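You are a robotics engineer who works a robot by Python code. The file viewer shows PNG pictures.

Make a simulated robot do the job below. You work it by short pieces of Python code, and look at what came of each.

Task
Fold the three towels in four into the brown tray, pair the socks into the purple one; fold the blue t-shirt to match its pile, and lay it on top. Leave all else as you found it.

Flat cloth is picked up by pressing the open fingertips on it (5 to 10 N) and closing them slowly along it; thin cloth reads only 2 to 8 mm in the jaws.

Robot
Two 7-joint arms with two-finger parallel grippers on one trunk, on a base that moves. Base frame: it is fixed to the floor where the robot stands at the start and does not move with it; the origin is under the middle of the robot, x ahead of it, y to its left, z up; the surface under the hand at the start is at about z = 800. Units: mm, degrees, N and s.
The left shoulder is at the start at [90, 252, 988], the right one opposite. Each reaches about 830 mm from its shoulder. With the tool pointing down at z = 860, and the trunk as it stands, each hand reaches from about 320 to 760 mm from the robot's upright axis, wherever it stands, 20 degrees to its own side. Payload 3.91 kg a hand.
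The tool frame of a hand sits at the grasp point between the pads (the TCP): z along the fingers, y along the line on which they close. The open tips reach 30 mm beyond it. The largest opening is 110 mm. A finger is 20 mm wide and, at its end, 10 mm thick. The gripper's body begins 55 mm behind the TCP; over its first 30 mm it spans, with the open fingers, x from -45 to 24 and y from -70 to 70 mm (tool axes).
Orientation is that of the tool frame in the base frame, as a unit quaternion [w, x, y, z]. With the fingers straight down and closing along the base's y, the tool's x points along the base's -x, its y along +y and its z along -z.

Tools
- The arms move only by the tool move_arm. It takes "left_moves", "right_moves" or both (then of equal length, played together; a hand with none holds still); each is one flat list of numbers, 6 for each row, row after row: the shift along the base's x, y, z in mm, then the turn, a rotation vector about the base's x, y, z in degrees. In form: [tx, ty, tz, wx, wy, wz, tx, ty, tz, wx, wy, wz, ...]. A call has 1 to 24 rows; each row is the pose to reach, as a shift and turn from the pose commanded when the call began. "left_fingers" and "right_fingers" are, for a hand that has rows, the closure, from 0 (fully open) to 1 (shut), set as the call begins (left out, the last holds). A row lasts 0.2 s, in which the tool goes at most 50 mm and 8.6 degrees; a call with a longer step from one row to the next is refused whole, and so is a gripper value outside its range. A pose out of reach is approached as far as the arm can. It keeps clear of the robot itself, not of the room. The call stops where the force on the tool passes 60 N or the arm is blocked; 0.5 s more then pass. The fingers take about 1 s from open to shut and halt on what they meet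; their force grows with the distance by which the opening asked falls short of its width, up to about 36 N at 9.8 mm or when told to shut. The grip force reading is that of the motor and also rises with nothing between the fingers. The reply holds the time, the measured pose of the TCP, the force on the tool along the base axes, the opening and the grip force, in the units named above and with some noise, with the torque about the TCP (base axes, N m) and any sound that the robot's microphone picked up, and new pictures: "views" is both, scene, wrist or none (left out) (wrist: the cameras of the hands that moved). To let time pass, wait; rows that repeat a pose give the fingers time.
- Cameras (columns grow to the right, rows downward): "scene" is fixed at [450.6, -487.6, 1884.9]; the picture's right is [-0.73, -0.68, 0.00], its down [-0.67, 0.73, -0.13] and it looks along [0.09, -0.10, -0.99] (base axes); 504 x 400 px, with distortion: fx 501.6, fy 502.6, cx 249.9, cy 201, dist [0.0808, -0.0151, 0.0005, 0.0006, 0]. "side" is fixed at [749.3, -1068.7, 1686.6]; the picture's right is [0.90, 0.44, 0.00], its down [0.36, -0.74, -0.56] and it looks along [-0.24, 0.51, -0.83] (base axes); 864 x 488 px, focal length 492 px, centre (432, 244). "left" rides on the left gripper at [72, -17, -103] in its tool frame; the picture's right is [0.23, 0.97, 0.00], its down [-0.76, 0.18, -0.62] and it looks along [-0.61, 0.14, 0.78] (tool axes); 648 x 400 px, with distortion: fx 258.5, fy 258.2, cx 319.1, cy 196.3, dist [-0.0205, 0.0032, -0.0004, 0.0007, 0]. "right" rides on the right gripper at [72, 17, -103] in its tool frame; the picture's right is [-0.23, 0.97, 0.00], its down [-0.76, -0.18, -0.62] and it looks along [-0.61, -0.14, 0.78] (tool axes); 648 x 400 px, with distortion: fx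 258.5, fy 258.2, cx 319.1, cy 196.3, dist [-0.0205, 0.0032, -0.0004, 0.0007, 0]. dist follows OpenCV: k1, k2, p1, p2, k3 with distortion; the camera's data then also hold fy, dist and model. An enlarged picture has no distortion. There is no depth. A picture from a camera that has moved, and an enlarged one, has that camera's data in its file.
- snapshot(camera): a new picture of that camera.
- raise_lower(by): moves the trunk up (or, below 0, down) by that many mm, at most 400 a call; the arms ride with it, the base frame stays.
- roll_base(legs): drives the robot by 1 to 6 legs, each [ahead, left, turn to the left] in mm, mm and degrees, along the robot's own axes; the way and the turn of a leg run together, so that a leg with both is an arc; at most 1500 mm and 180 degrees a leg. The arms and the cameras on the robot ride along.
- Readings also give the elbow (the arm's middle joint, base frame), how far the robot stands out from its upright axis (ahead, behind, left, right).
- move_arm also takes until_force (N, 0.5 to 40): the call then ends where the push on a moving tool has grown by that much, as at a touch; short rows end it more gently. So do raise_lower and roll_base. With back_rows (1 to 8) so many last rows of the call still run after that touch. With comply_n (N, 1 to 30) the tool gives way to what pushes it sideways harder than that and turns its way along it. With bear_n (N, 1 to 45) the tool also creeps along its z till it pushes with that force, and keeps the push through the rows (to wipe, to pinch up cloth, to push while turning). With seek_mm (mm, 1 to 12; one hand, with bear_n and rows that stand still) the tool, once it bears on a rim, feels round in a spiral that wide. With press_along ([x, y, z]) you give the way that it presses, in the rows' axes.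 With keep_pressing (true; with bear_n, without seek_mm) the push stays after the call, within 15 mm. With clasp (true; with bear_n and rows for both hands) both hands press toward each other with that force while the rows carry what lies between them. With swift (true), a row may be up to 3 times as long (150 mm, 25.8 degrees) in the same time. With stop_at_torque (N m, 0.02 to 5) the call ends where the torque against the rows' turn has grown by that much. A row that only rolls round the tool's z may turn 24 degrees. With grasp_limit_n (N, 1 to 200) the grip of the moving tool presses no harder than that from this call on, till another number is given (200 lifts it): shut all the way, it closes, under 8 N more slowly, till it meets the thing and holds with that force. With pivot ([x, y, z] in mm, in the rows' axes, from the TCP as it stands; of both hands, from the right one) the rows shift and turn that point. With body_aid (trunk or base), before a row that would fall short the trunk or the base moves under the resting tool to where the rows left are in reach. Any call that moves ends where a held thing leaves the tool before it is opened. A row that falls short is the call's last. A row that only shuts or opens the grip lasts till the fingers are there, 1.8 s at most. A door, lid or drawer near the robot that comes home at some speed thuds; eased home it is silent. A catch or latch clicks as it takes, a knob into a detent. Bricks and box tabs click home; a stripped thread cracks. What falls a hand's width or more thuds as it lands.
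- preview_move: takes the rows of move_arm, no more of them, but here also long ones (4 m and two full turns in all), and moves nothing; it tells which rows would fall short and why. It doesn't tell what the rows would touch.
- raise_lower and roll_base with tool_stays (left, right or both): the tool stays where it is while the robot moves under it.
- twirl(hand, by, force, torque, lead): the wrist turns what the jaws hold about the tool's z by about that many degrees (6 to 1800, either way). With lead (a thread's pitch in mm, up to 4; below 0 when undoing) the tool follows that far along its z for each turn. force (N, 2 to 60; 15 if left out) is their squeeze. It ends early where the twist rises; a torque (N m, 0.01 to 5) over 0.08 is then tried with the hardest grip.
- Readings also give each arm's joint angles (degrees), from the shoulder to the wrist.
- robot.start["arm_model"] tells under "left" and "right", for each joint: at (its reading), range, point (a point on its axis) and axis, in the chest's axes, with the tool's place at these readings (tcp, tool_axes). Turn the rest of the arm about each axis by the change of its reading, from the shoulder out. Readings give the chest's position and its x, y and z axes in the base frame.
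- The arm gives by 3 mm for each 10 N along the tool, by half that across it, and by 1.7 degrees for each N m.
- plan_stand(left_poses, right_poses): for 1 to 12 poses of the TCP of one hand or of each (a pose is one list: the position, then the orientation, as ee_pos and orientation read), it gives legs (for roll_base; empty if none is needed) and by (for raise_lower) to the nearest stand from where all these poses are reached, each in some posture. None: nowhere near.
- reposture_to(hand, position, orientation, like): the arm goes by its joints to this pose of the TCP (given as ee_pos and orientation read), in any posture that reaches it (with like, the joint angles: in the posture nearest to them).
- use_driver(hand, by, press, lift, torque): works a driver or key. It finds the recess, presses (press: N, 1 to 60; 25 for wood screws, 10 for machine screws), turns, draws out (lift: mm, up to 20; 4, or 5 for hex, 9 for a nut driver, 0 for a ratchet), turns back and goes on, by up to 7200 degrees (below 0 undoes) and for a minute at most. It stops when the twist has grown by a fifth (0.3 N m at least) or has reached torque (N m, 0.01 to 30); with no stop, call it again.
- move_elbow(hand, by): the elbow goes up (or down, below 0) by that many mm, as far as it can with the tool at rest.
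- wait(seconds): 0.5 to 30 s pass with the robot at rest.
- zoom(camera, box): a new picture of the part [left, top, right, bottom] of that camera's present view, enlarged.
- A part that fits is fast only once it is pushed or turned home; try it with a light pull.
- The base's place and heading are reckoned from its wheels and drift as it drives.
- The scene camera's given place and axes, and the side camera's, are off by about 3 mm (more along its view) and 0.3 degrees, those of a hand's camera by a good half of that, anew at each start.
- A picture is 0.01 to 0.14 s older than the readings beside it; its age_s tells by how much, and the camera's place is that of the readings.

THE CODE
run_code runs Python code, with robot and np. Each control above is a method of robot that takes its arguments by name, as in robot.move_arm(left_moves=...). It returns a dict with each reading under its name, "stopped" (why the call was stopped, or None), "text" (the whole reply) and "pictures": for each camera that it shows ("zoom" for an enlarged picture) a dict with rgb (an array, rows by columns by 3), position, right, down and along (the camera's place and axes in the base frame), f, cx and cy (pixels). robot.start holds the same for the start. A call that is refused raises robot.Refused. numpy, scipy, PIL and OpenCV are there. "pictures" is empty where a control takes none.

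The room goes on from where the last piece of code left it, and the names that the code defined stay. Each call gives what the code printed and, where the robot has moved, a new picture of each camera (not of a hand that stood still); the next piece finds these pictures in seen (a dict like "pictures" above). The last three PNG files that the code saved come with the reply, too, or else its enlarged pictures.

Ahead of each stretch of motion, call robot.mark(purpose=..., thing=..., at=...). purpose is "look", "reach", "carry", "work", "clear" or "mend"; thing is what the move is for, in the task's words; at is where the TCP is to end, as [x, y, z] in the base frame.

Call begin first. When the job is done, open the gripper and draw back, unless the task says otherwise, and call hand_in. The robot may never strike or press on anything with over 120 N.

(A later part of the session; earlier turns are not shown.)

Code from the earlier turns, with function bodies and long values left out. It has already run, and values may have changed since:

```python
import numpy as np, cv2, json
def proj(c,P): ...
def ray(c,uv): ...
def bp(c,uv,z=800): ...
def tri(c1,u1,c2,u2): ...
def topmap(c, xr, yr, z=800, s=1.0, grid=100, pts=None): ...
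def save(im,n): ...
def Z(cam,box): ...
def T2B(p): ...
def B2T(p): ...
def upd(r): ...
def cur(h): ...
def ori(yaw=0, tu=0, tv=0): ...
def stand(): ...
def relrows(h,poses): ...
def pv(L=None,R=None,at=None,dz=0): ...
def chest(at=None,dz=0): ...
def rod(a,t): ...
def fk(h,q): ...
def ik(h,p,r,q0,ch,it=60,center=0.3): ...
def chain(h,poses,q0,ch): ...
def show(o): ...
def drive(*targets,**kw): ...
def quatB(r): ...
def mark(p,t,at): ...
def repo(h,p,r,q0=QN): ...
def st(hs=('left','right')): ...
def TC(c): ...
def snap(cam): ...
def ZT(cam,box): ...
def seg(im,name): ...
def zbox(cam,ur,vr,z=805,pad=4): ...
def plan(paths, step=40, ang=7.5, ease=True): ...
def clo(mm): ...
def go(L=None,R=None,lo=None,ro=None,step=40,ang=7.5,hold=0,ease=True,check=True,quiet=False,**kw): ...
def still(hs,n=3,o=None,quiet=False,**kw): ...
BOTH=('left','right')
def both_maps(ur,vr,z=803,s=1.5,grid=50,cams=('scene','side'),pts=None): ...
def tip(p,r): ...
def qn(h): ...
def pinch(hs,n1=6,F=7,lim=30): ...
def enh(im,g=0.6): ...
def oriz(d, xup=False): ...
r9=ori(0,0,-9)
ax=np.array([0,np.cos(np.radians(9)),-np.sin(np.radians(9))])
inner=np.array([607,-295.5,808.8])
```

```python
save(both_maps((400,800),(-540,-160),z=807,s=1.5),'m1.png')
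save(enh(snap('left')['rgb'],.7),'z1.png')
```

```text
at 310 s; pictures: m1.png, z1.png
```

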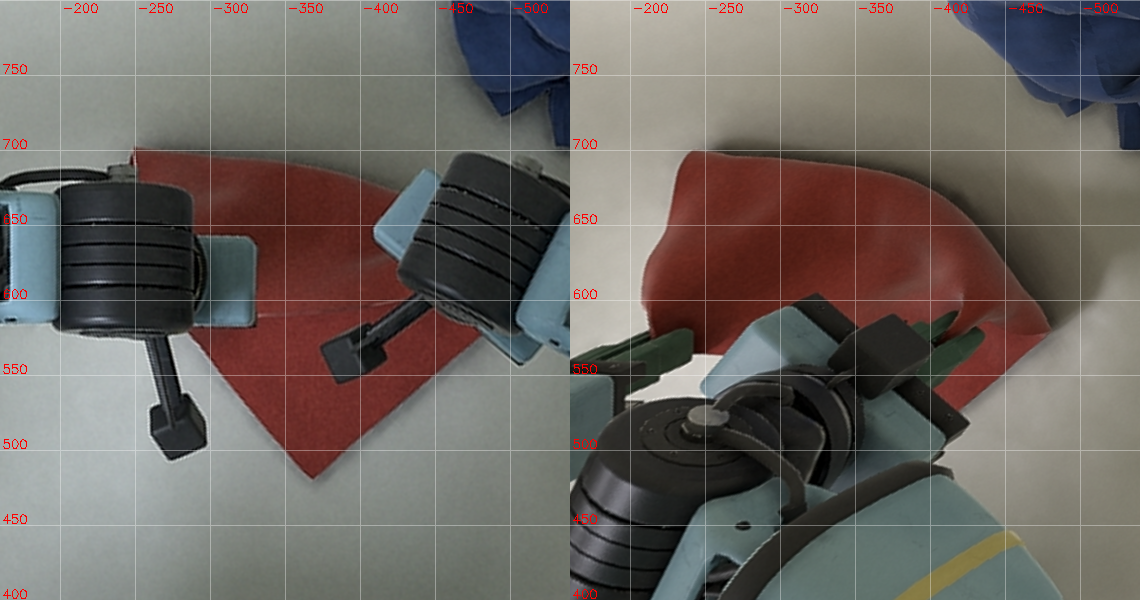

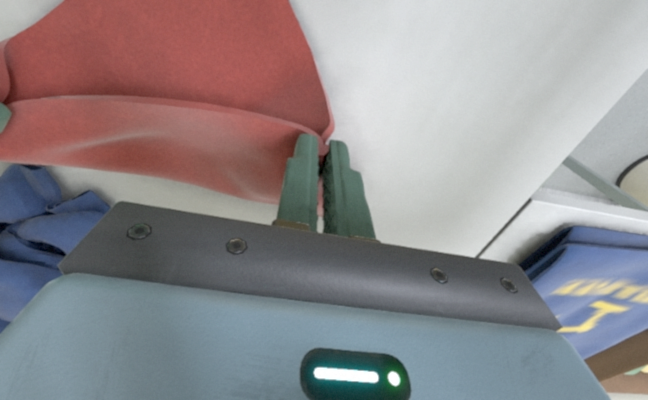

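```python
mark('mend','red towel',[730,-110,850])
go(L=[tip([670,-195,858],ori(0)),tip([735,-110,825],ori(0))],R=[tip([678,-378,870],ori(-40)),tip([742,-295,862],ori(-40))],step=25)
go(L=[tip([730,-105,850],ori(-5)),([660,-90,925],ori(-35))],lo=40,step=20)
save(both_maps((500,900),(-420,-40),z=807,s=1.5),'m1.png')
```

```text
left p [ 734.2 -110.   854.7] z-axis [   1.   -0. -100.] F [ 0.4 -0.   0.9] open 5.3 grip 30.4 q [ 111   22 -102   80   88  -76   59]
right p [ 741.1 -294.8  892.1] z-axis [   0.    0. -100.] F [-0.1 -0.2  0.4] open 4.6 grip 28.0 q [111  17 -96  76  88 -82  99]
left p [660.7 -88.9 925.3] z-axis [  -1.    0. -100.] F [0.9 0.2 0.4] open 40.7 grip 0.1 q [ 119   32 -101  103   91  -80   36]
at 314 s; pictures: scene, right, left, side, m1.png
```

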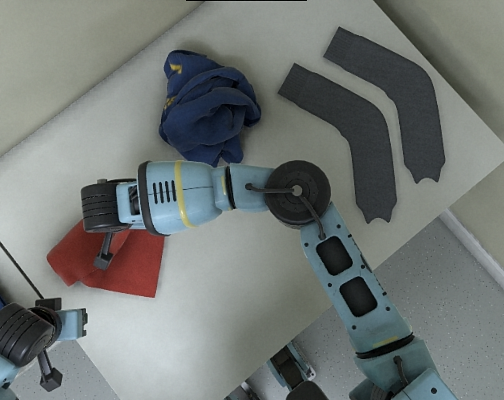

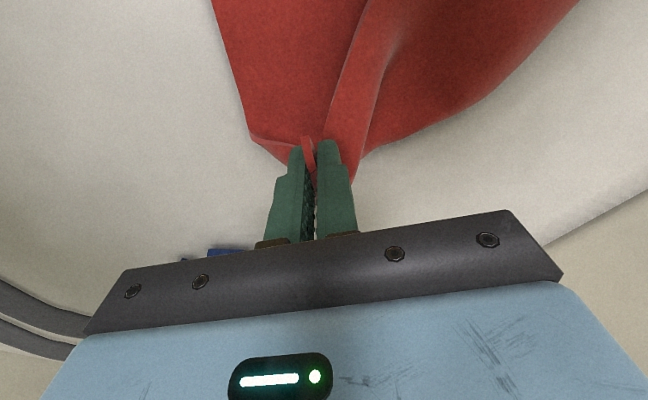

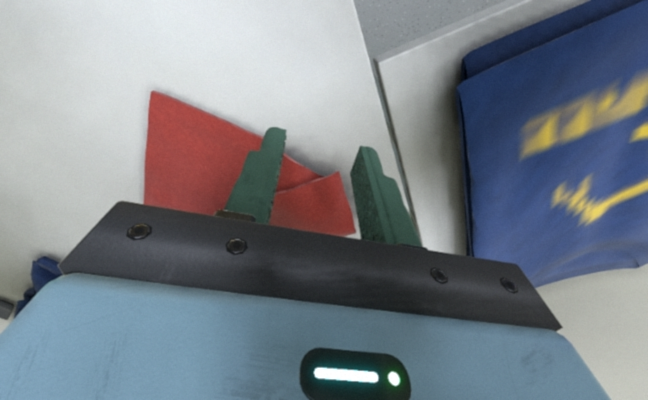

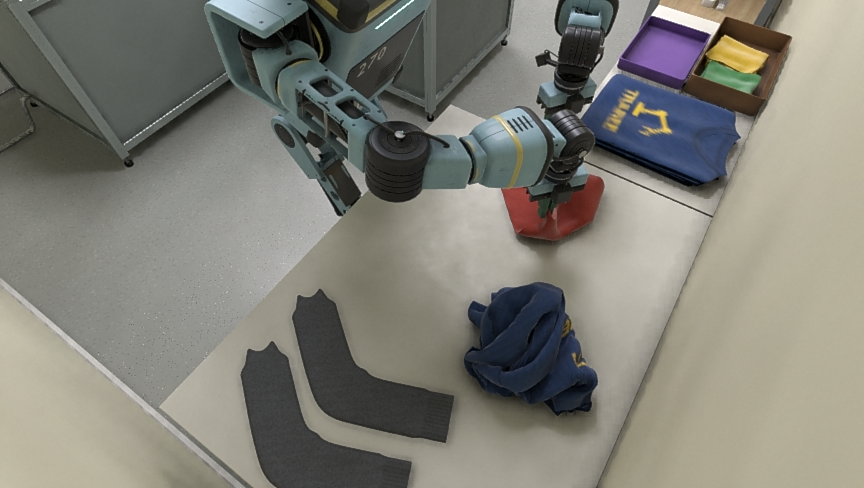

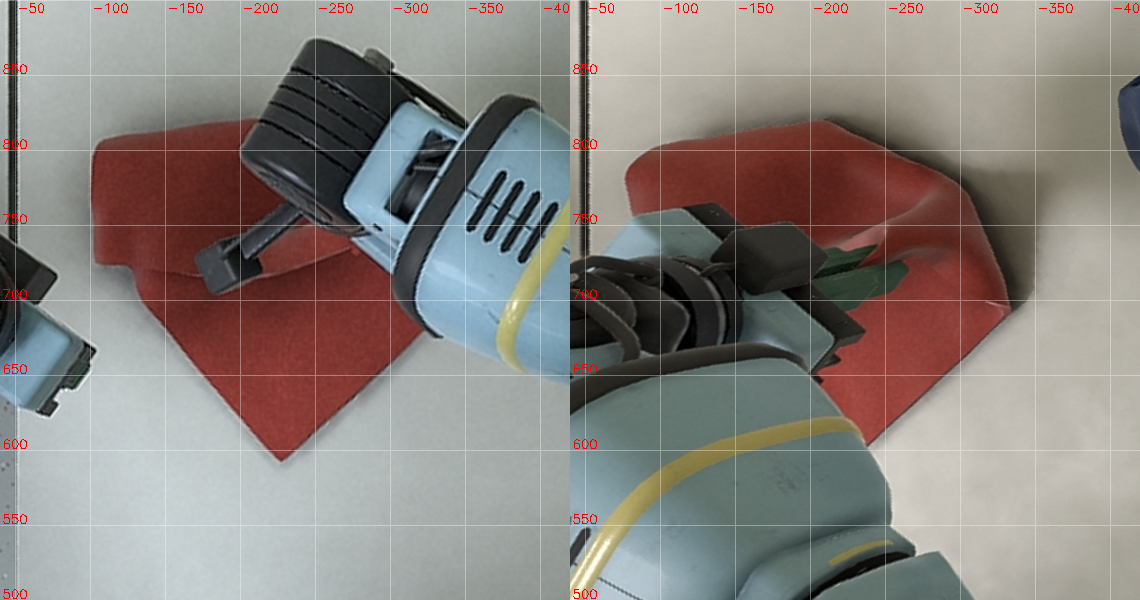

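```python
N=bp(snap('left'),(152,91),803); print(N)
g=N[:2]+27*np.array([0.74,0.67])+19*np.array([0.68,-0.73])
go(L=[([g[0],g[1]+15,885],ori(-48)),([g[0],g[1],837],ori(-48))],R=[tip([750,-350,862],ori(-50)),tip([752,-362,860],ori(-55))],step=25)
save(enh(Z('left',[200,40,460,240])['rgb'],.7),'z1.png')
pinch(('left',))
```

```text
[ 599.1 -217.5  803. ]
left p [ 631.6 -214.2  836.1] z-axis [   0.   -0. -100.] F [0.6 0.6 0.7] open 40.7 grip 0.1 q [ 110   12 -105   93   84  -74   35]
right p [ 752.4 -361.9  889.6] z-axis [   0.   -0. -100.] F [ 0.2 -0.1  0.3] open 4.6 grip 28.4 q [111  25 -96  78  88 -82 108]
left p [ 631.8 -214.1  831.2] z-axis [   0.   -0. -100.] F [-0.2  1.4  6.9] open 40.7 grip 0.0 q [ 109   12 -105   93   83  -74   35]
dt 2.2
left p [ 631.9 -214.5  831.2] z-axis [   0.   -0. -100.] F [1.1 0.5 7.3] open 3.4 grip 35.2 q [ 109   12 -105   93   83  -74   35]
at 320 s; pictures: scene, right, left, side, z1.png
```

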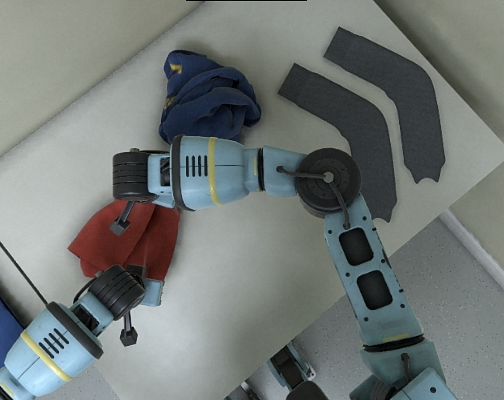

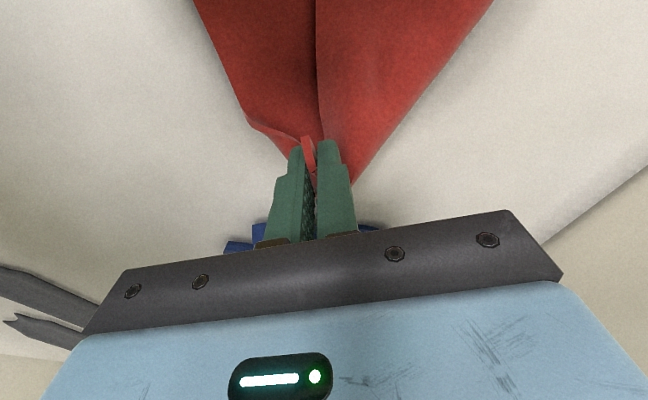

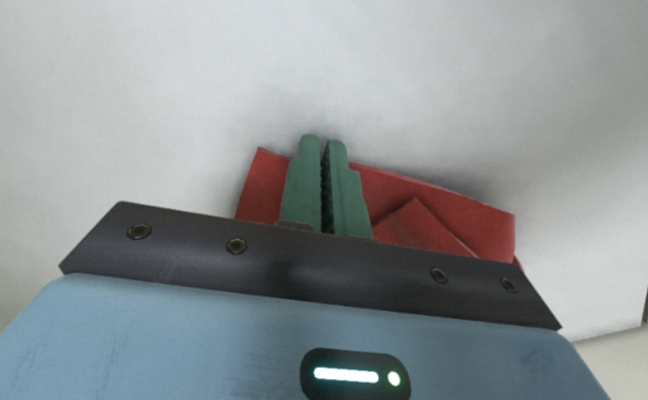

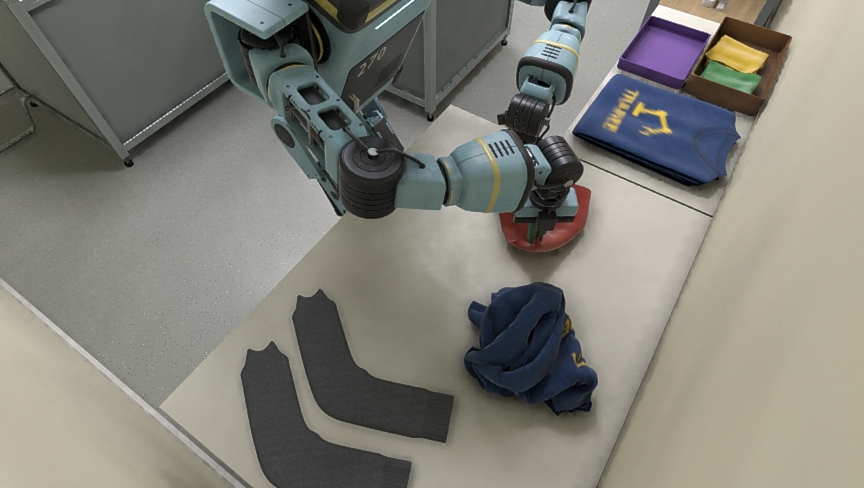

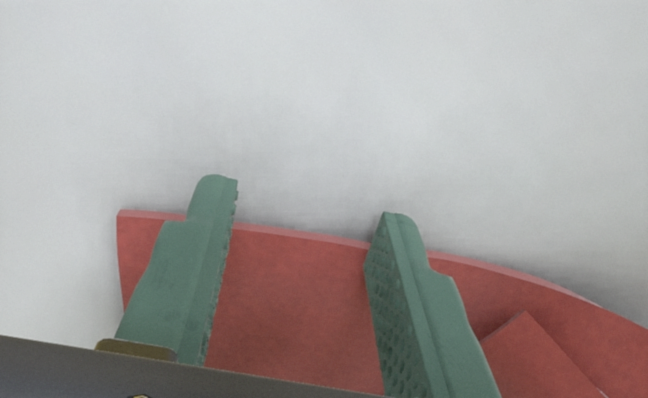

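```python
p,r_=cur('left')
go(L=[(p+[0,0,16],r_)],lo=40,step=8,hold=2)
c=snap('left'); save(topmap(c,(560,760),(-330,-130),z=803,s=3,grid=25),'m1.png')
```

```text
left p [ 631.9 -213.6  844.9] z-axis [   0.   -0. -100.] F [0.5 0.6 0.1] open 40.3 grip 0.1 q [ 110   13 -104   94   84  -75   35]
at 321 s; pictures: scene, left, side, m1.png
```

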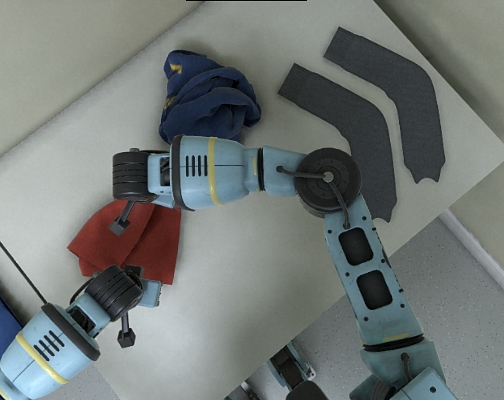

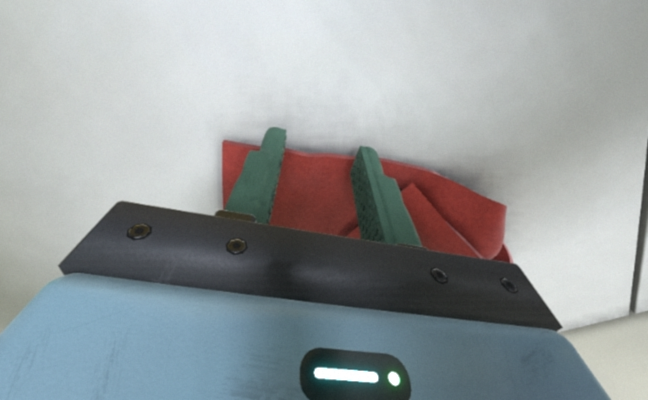

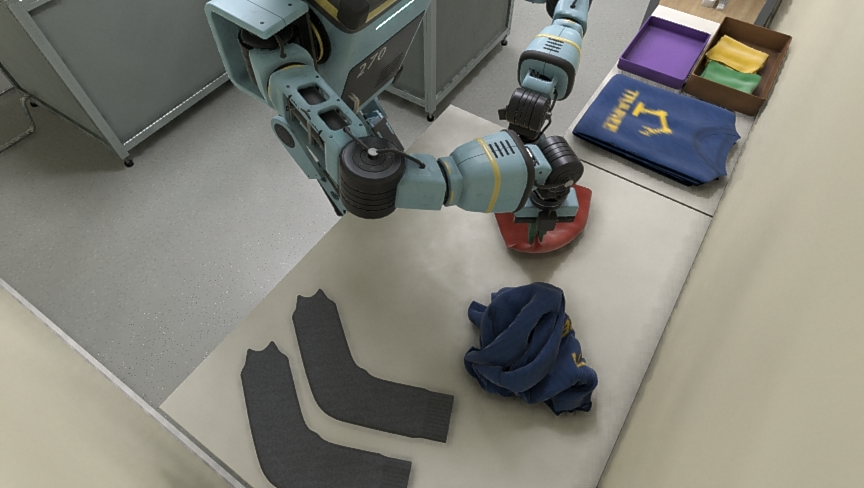

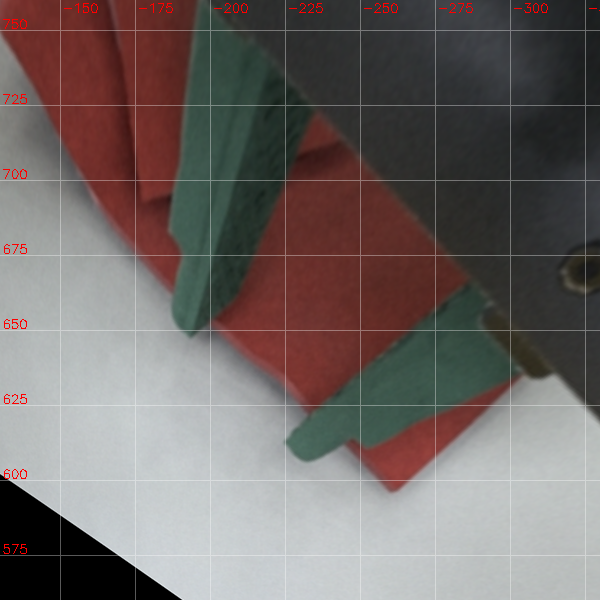

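```python
go(L=[([629,-245,848],ori(-46)),([628,-256,836],ori(-45))],R=[tip([752,-362,860],ori(-68)),tip([752,-362,860],ori(-78))],step=15)
save(enh(Z('left',[200,40,460,240])['rgb'],.7),'z1.png')
pinch(('left',),n1=5)
save(enh(Z('left',[200,40,460,240])['rgb'],.7),'z3.png')
```

```text
left p [ 627.7 -256.7  835.6] z-axis [  -0.    0. -100.] F [0.6 0.7 0.3] open 40.3 grip 0.1 q [ 108    5 -104   87   84  -76   38]
right p [ 751.9 -362.3  890. ] z-axis [   0.    0. -100.] F [ 0.1 -0.2  0.1] open 4.6 grip 28.5 q [110  26 -96  78  88 -82 131]
left p [ 628.3 -256.4  831.7] z-axis [   0.    0. -100.] F [0.4 1.1 6.8] open 40.3 grip 0.1 q [ 108    5 -104   87   83  -75   38]
dt 2.2
left p [ 627.9 -257.   831.6] z-axis [   0.    0. -100.] F [1.1 0.3 7.2] open 4.2 grip 32.3 q [ 108    5 -104   87   83  -75   39]
at 326 s; pictures: scene, right, left, side, z1.png, z3.png
```

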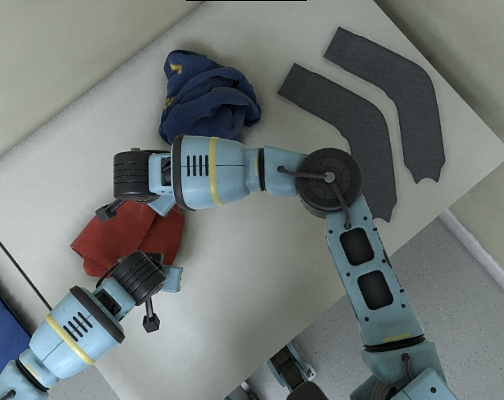

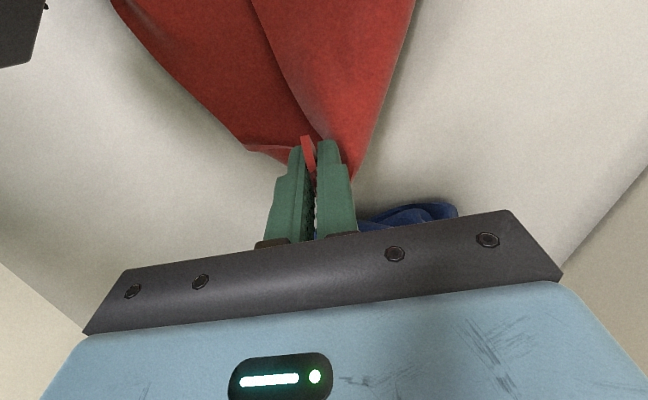

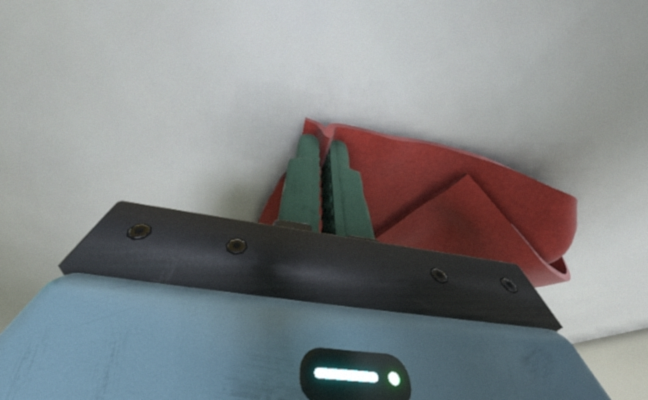

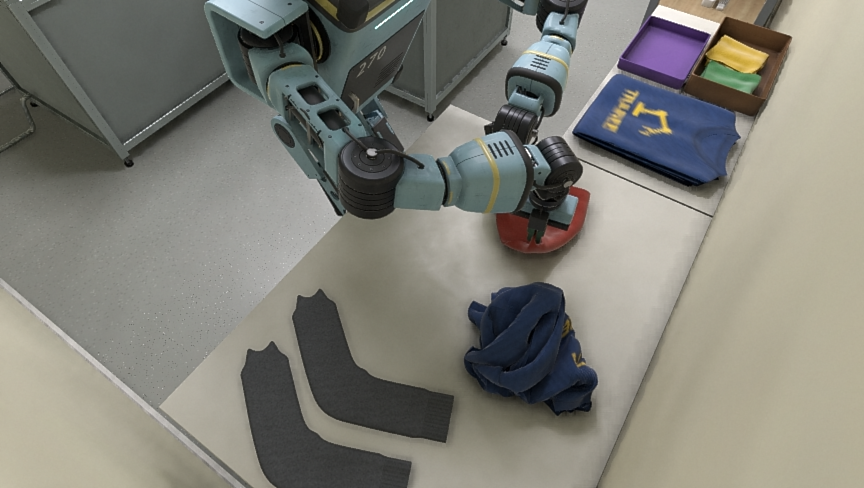

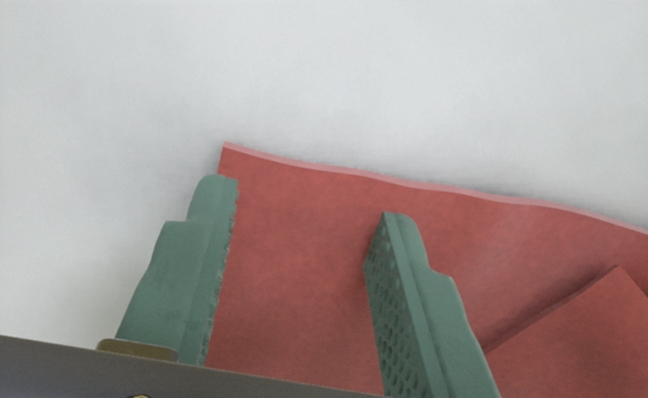

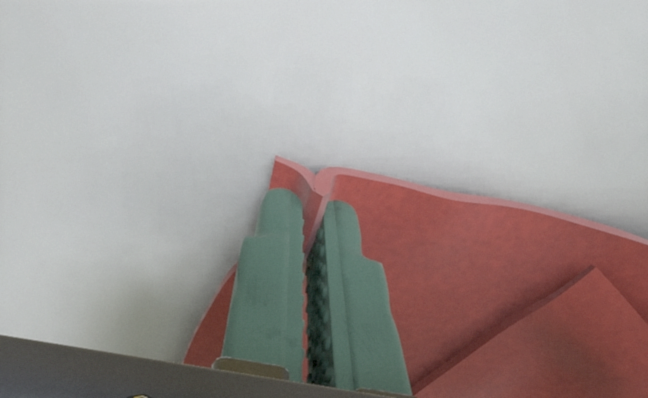

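```python
mark('work','red towel',[650,-235,1130])
go(L=[([640,-215,920],ori(-55)),([650,-150,1040],ori(-80)),([640,-125,1130],ori(-90))],R=[([735,-365,935],ori(-78)),([680,-355,1040],ori(-75)),([640,-350,1130],ori(-72))],step=30,hold=3)
save(enh(zbox('side',(560,740),(-380,-100),z=950,pad=70)['rgb'],.7),'z2.png')
save(np.hstack([enh(Z('left',[120,0,520,240])['rgb'],.8),enh(Z('right',[120,0,520,240])['rgb'],.8)]),'z1.png')
```

```text
left p [ 638.3 -131.1 1129. ] z-axis [  -1.   -2. -100.] F [ -0.4 -22.1  -0.3] open 4.2 grip 31.9 q [ 133   26  -84   98  109 -100  -16]
right p [ 639.8 -342.3 1131.5] z-axis [   0.    3. -100.] F [ 1.2 21.9  0.1] open 4.6 grip 28.1 q [ 133   32  -84  100  108 -101  144]
at 329 s; pictures: scene, right, left, side, z2.png, z1.png
```

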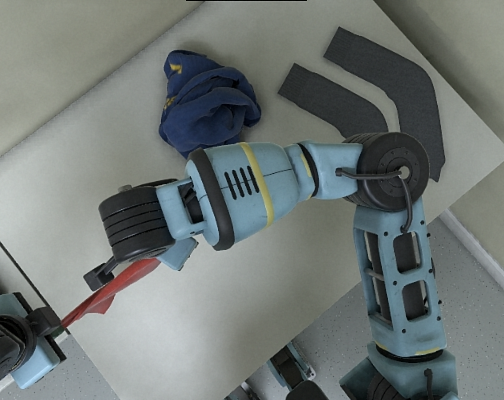

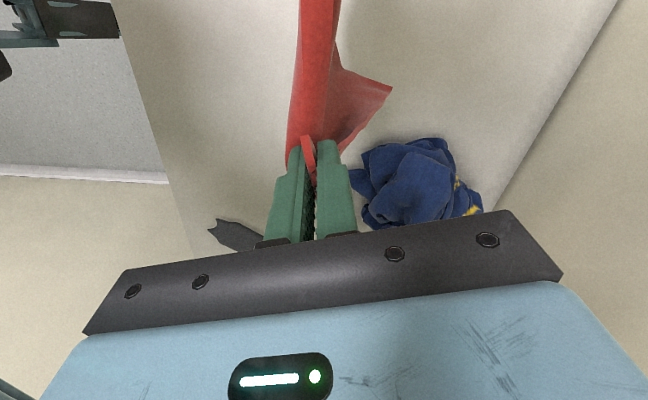

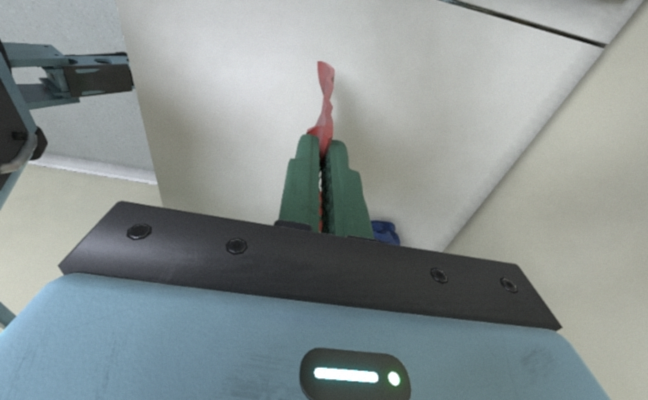

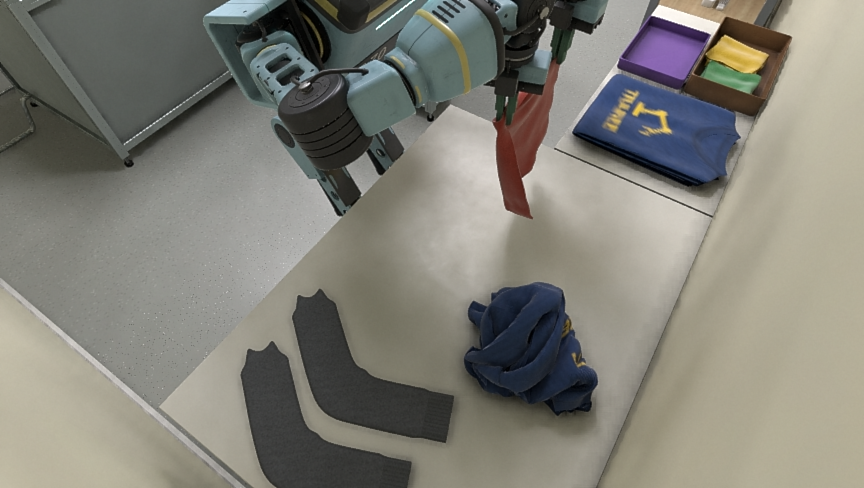

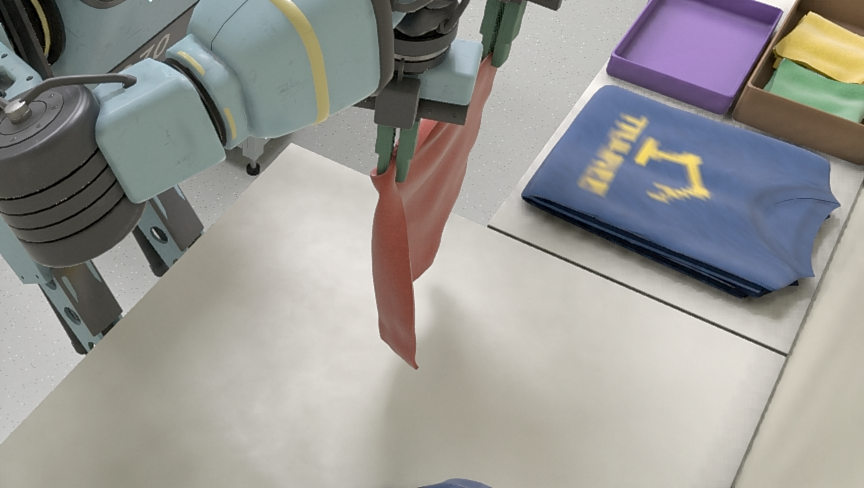

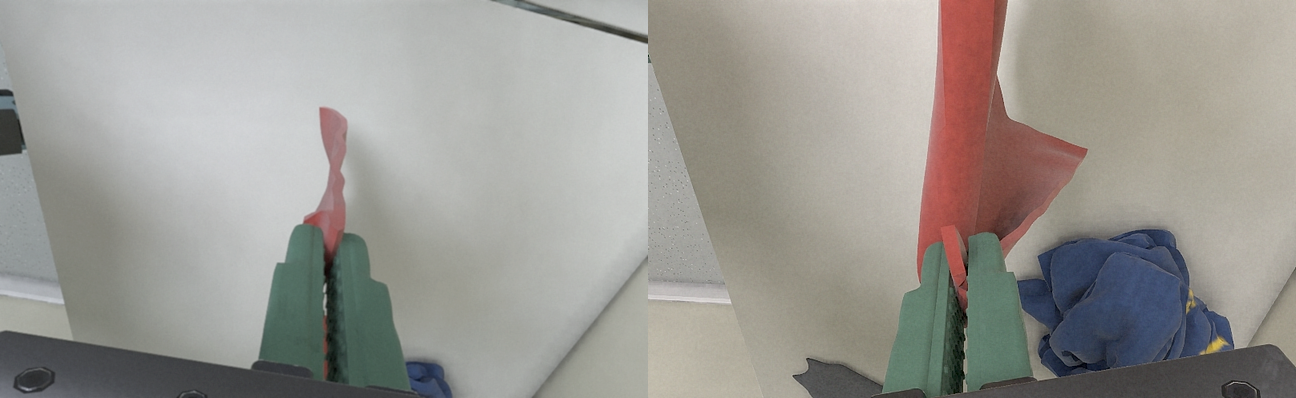

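```python
pts=[(740,1100),(815,1075),(800,1030),(700,935),(600,850),(555,822)]
go(L=[tip([u,-136,z],ori(-90)) for u,z in pts],R=[tip([u,-336,z],ori(-72)) for u,z in pts],step=28)
mark('clear','red towel',[540,-235,900])
go(L=[tip([550,-136,840],ori(-90)),tip([540,-130,880],ori(-90))],R=[tip([550,-338,840],ori(-72)),tip([535,-350,880],ori(-60))],lo=70,ro=70,step=10,hold=3)
save(both_maps((470,870),(-440,-60),z=807,s=1.5),'m1.png')
```

```text
left p [ 556.9 -133.7  852.9] z-axis [   0.    1. -100.] F [ -0.1 -12.5   0.1] open 4.2 grip 31.6 q [ 109   28 -103  119   77  -79    2]
right p [ 555.8 -339.2  852.9] z-axis [   0.   -1. -100.] F [ 1.2 13.1  0.6] open 4.6 grip 28.9 q [ 108   35 -103  122   76  -79  161]
left p [ 540.  -125.5  907.1] z-axis [   0.    2. -100.] F [ 0.7  0.2 -0.1] open 69.5 grip 0.2 q [ 114   30 -100  125   84  -84    6]
right p [ 534.8 -354.3  907.6] z-axis [   0.   -2. -100.] F [ 0.2 -0.2  0.4] open 69.5 grip 0.1 q [ 115   38 -100  129   83  -84  151]
at 339 s; pictures: scene, right, left, side, m1.png
```

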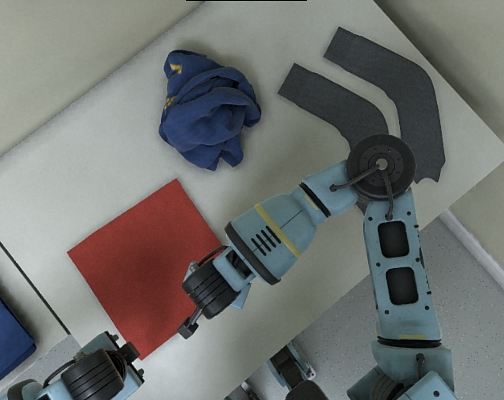

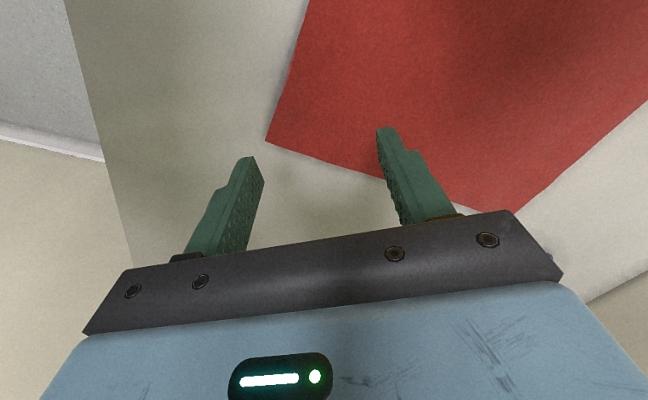

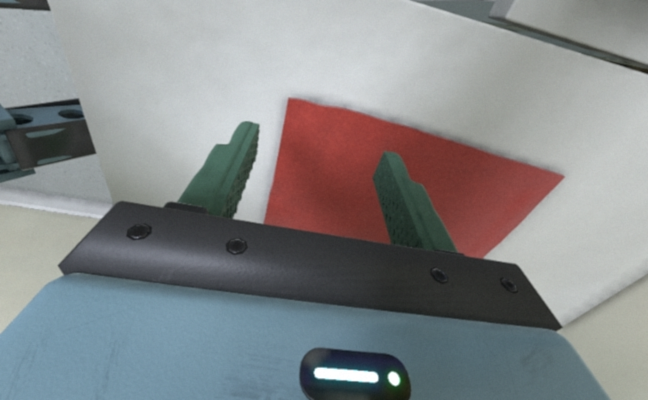

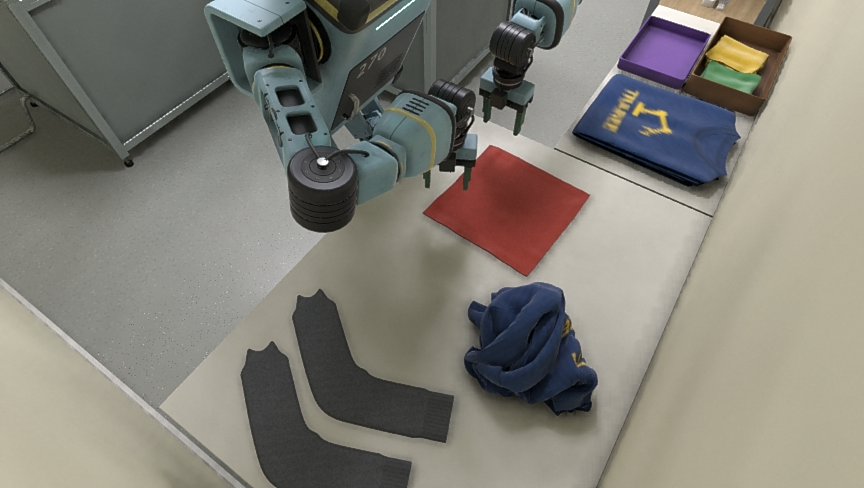

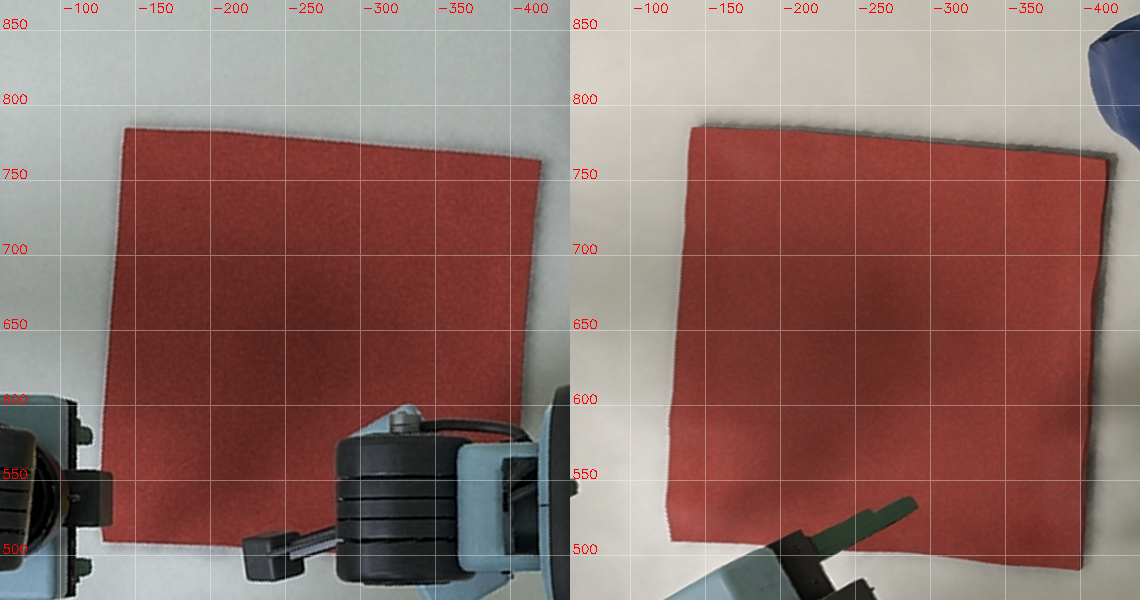

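```python
cL=snap('left');cR=snap('right')
oL=bp(cL,(289,98),803)[:2]-[509,-128]; oR=bp(cR,(266,141),803)[:2]-[490,-402]; print(oL,oR,bp(cL,(564,176),803))
e1=np.array([np.cos(np.radians(-4)),np.sin(np.radians(-4))]); e2=np.array([-e1[1],e1[0]])
gL=np.array([785,-143])+oL-27*e1-19*e2; gR=np.array([763,-420])+oR-27*e1+19*e2
mark('reach','red towel',[gL[0],gL[1],832])
go(L=[([680,-150,900],ori(-93)),([*gL,870],ori(-94)),([*gL,837],ori(-94))],R=[([660,-385,905],ori(40)),([*gR,870],ori(86)),([*gR,837],ori(86))],lo=40,ro=40,step=32,ang=8)
save(np.hstack([Z('left',[220,80,420,240])['rgb'],Z('right',[220,80,420,240])['rgb']]),'z1.png')
pinch(BOTH,n1=5)
save(both_maps((470,870),(-440,-60),z=807,s=1.5),'m1.png')
```

```text
[5.6 7.3] [9.4 4.4] [ 789.  -130.2  803. ]
left p [ 762.1 -152.9  837.8] z-axis [   0.   -0. -100.] F [0.2 0.3 0.3] open 39.9 grip 0.2 q [107  12 -98  65  86 -77 -40]
right p [ 746.7 -394.9  837.2] z-axis [   0.    0. -100.] F [ 0.  -0.2  0.5] open 39.9 grip 0.1 q [ 109   29 -102   79   88  -74  -35]
left p [ 761.9 -152.7  831.5] z-axis [   0.   -0. -100.] F [1.1 1.6 7.9] open 39.9 grip 0.1 q [106  12 -98  64  86 -76 -40]
right p [ 746.1 -394.7  830.6] z-axis [   0.    0. -100.] F [-0.3 -1.2  7.7] open 39.9 grip 0.1 q [ 108   28 -102   78   87  -73  -35]
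dt 2.2
left p [ 761.6 -153.1  831.6] z-axis [   0.   -0. -100.] F [-0.1  0.4  6.6] open 4.2 grip 36.6 q [106  12 -98  64  86 -77 -40]
right p [ 746.7 -394.2  830.9] z-axis [   1.    0. -100.] F [ 0.8 -0.1  7. ] open 4.2 grip 32.7 q [ 108   28 -102   78   87  -73  -35]
at 347 s; pictures: scene, right, left, side, z1.png, m1.png
```

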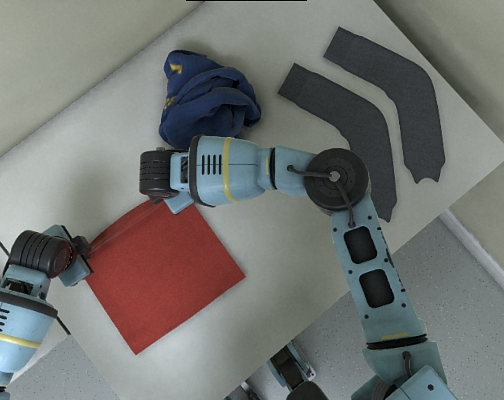

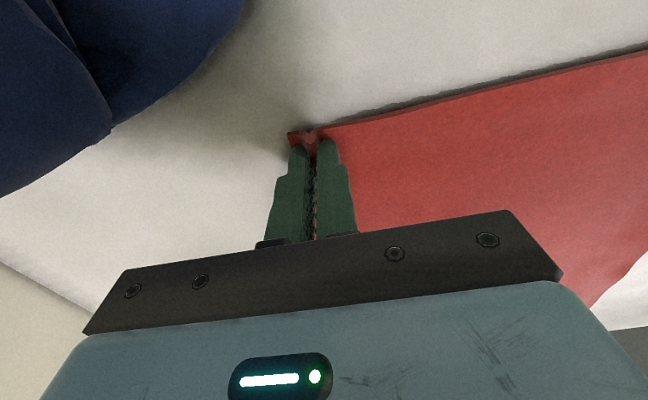

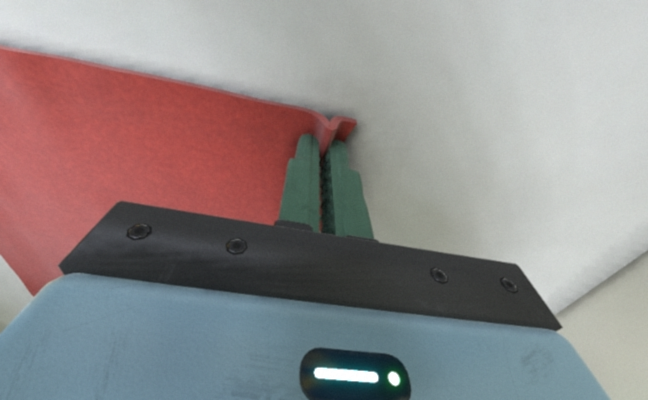

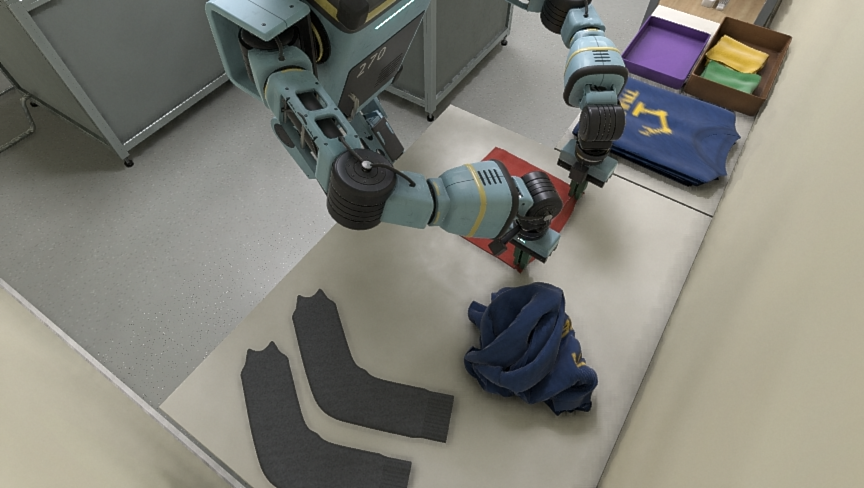

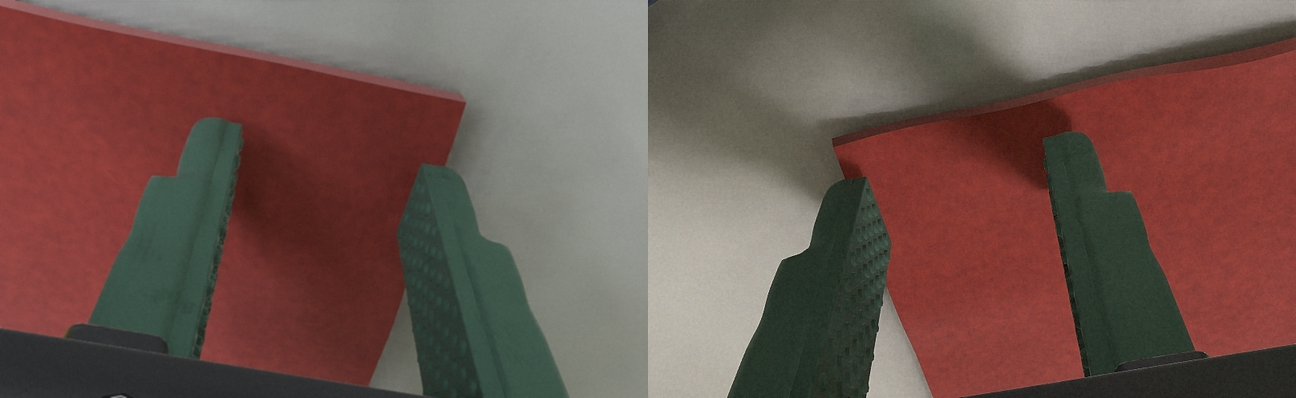

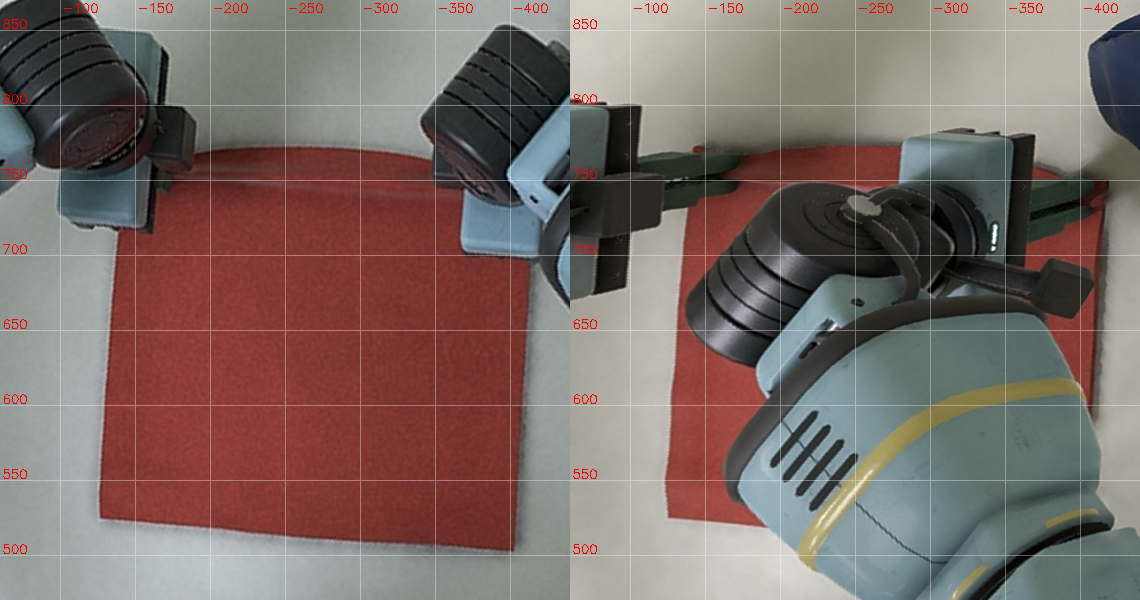

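```python
def foldarc(h,end,yaw,tilt,H=76,zend=821,dirv=(1,0)):
    p,r_=cur(h); s=p[:2].copy(); out=[]
    for f,zz,tf in[(.04,.36,.1),(.24,.82,.37),(.5,1,.63),(.8,.76,.87),(1,None,1)]:
        q=s+f*(np.array(end)-s); out.append(tip([q[0],q[1],zend if zz is None else 800+H*zz],ori(yaw,tilt*tf*dirv[0],tilt*tf*dirv[1])))
    return out
mark('work','red towel',[555,-262,845])
go(L=foldarc('left',(578,-143),-94,26),R=foldarc('right',(559,-382),86,26),step=22)
mark('clear','red towel',[562,-262,870])
go(L=[tip([575,-143,836],ori(-94,16)),tip([573,-143,840],ori(-94,4))],R=[tip([556,-382,836],ori(86,16)),tip([554,-382,840],ori(86,4))],lo=80,ro=80,step=7,ang=4,hold=3)
save(np.hstack([enh(Z('left',[160,0,480,240])['rgb'],.8),enh(Z('right',[160,0,480,240])['rgb'],.8)]),'z1.png')
save(both_maps((470,720),(-440,-60),z=807,s=1.5),'m1.png')
```

```text
left p [ 564.9 -142.6  845.4] z-axis [ 44.  -0. -90.] F [0.5 0.2 0.6] open 3.8 grip 36.1 q [ 108   25 -111  129   45  -85   18]
right p [ 545.6 -382.6  844.6] z-axis [ 43.  -0. -90.] F [0.8 0.  0.7] open 3.8 grip 32.0 q [ 107   43 -113  139   38  -82   19]
left p [ 571.7 -143.1  868.9] z-axis [   7.    0. -100.] F [0.3 0.6 0.1] open 79.4 grip 0.0 q [ 111   27 -103  118   75  -80    0]
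right p [ 552.1 -381.8  869.6] z-axis [   7.   -0. -100.] F [0.3 0.  0.5] open 80.6 grip 0.0 q [ 113   43 -106  129   73  -77    2]
at 353 s; pictures: scene, right, left, side, z1.png, m1.png
```

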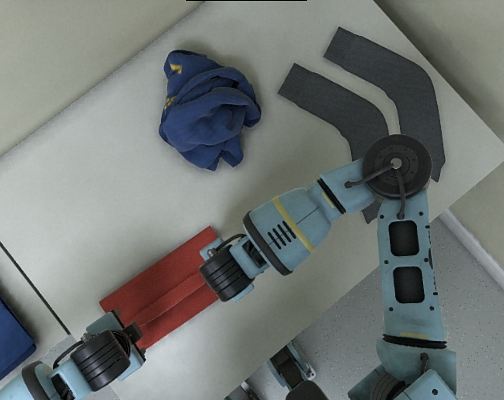

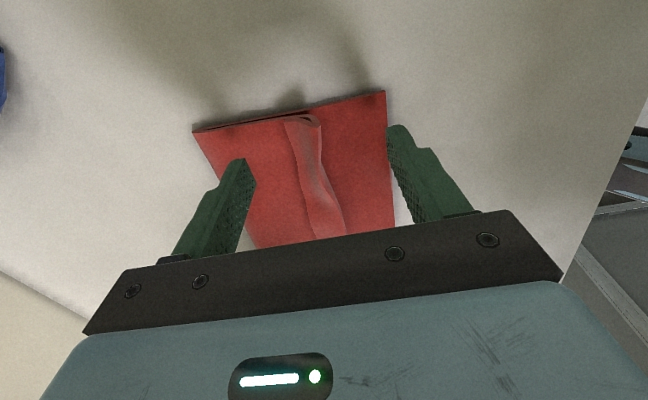

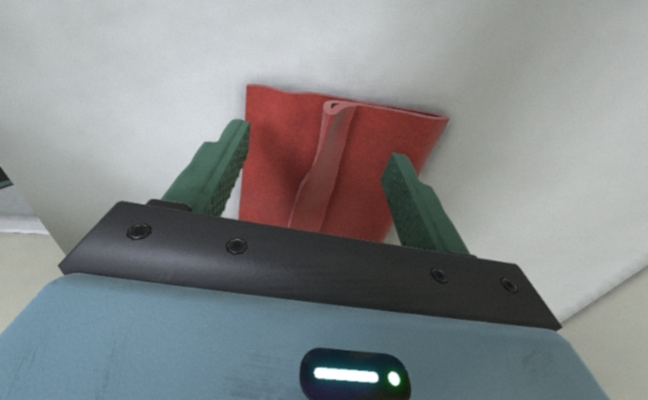

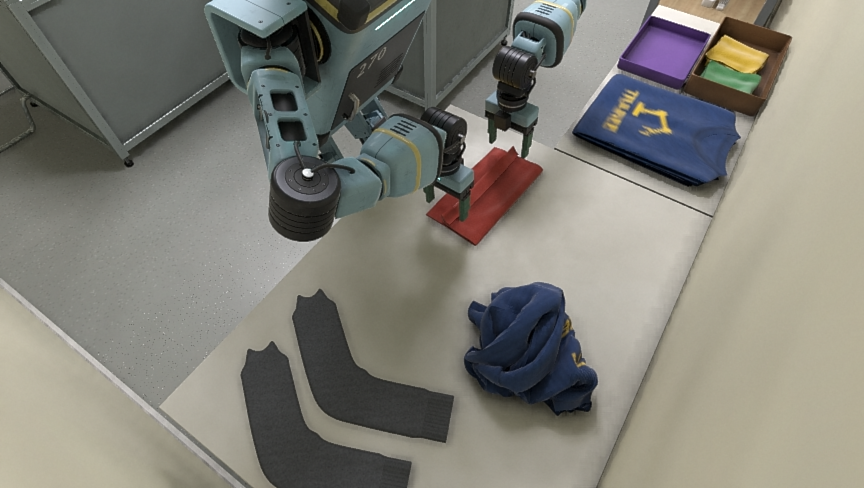

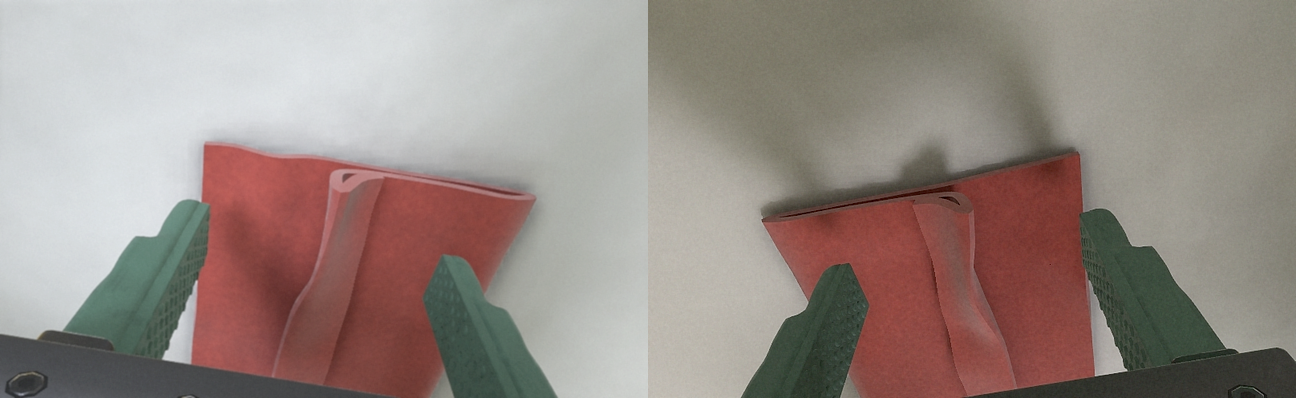

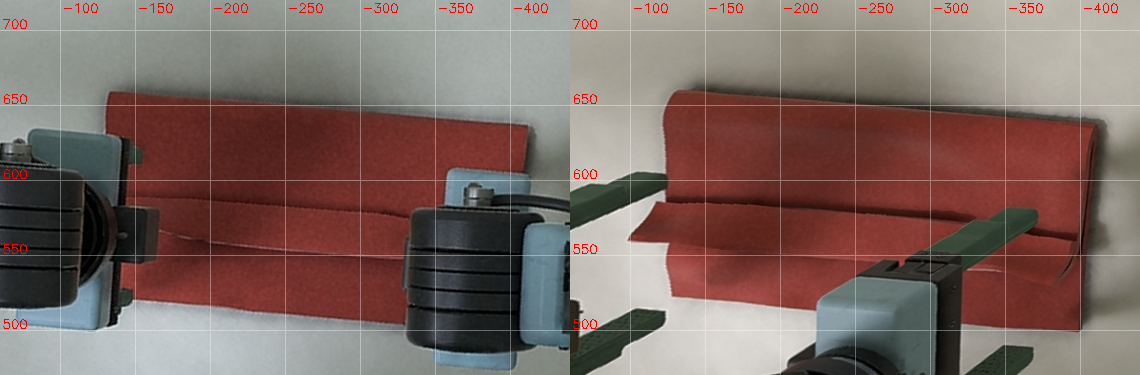

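```python
mark('work','red towel',[490,-262,860])
sw=[(0,820),(-3,809),(-45,810),(-70,813),(-88,835)]
go(L=[tip([567+d,-172-d*0.07,z],ori(-94,-2)) for d,z in sw],R=[tip([552+d,-355-d*0.07,z],ori(86,-2)) for d,z in sw],step=13,hold=2)
save(np.hstack([enh(Z('left',[200,0,600,240])['rgb'],.8),enh(Z('right',[60,0,460,240])['rgb'],.8)]),'z1.png')
save(both_maps((470,720),(-440,-60),z=807,s=1.5),'m1.png')
```

```text
left p [ 479.4 -165.4  864.9] z-axis [  -4.    0. -100.] F [ 0.8  0.6 -0.1] open 79.4 grip 0.0 q [ 107   22 -102  128   77  -82   13]
right p [ 465.2 -349.2  864.5] z-axis [  -4.    0. -100.] F [ 0.3 -0.2  0.4] open 80.6 grip 0.0 q [ 109   37 -106  138   74  -80   17]
at 356 s; pictures: scene, right, left, side, z1.png, m1.png
```

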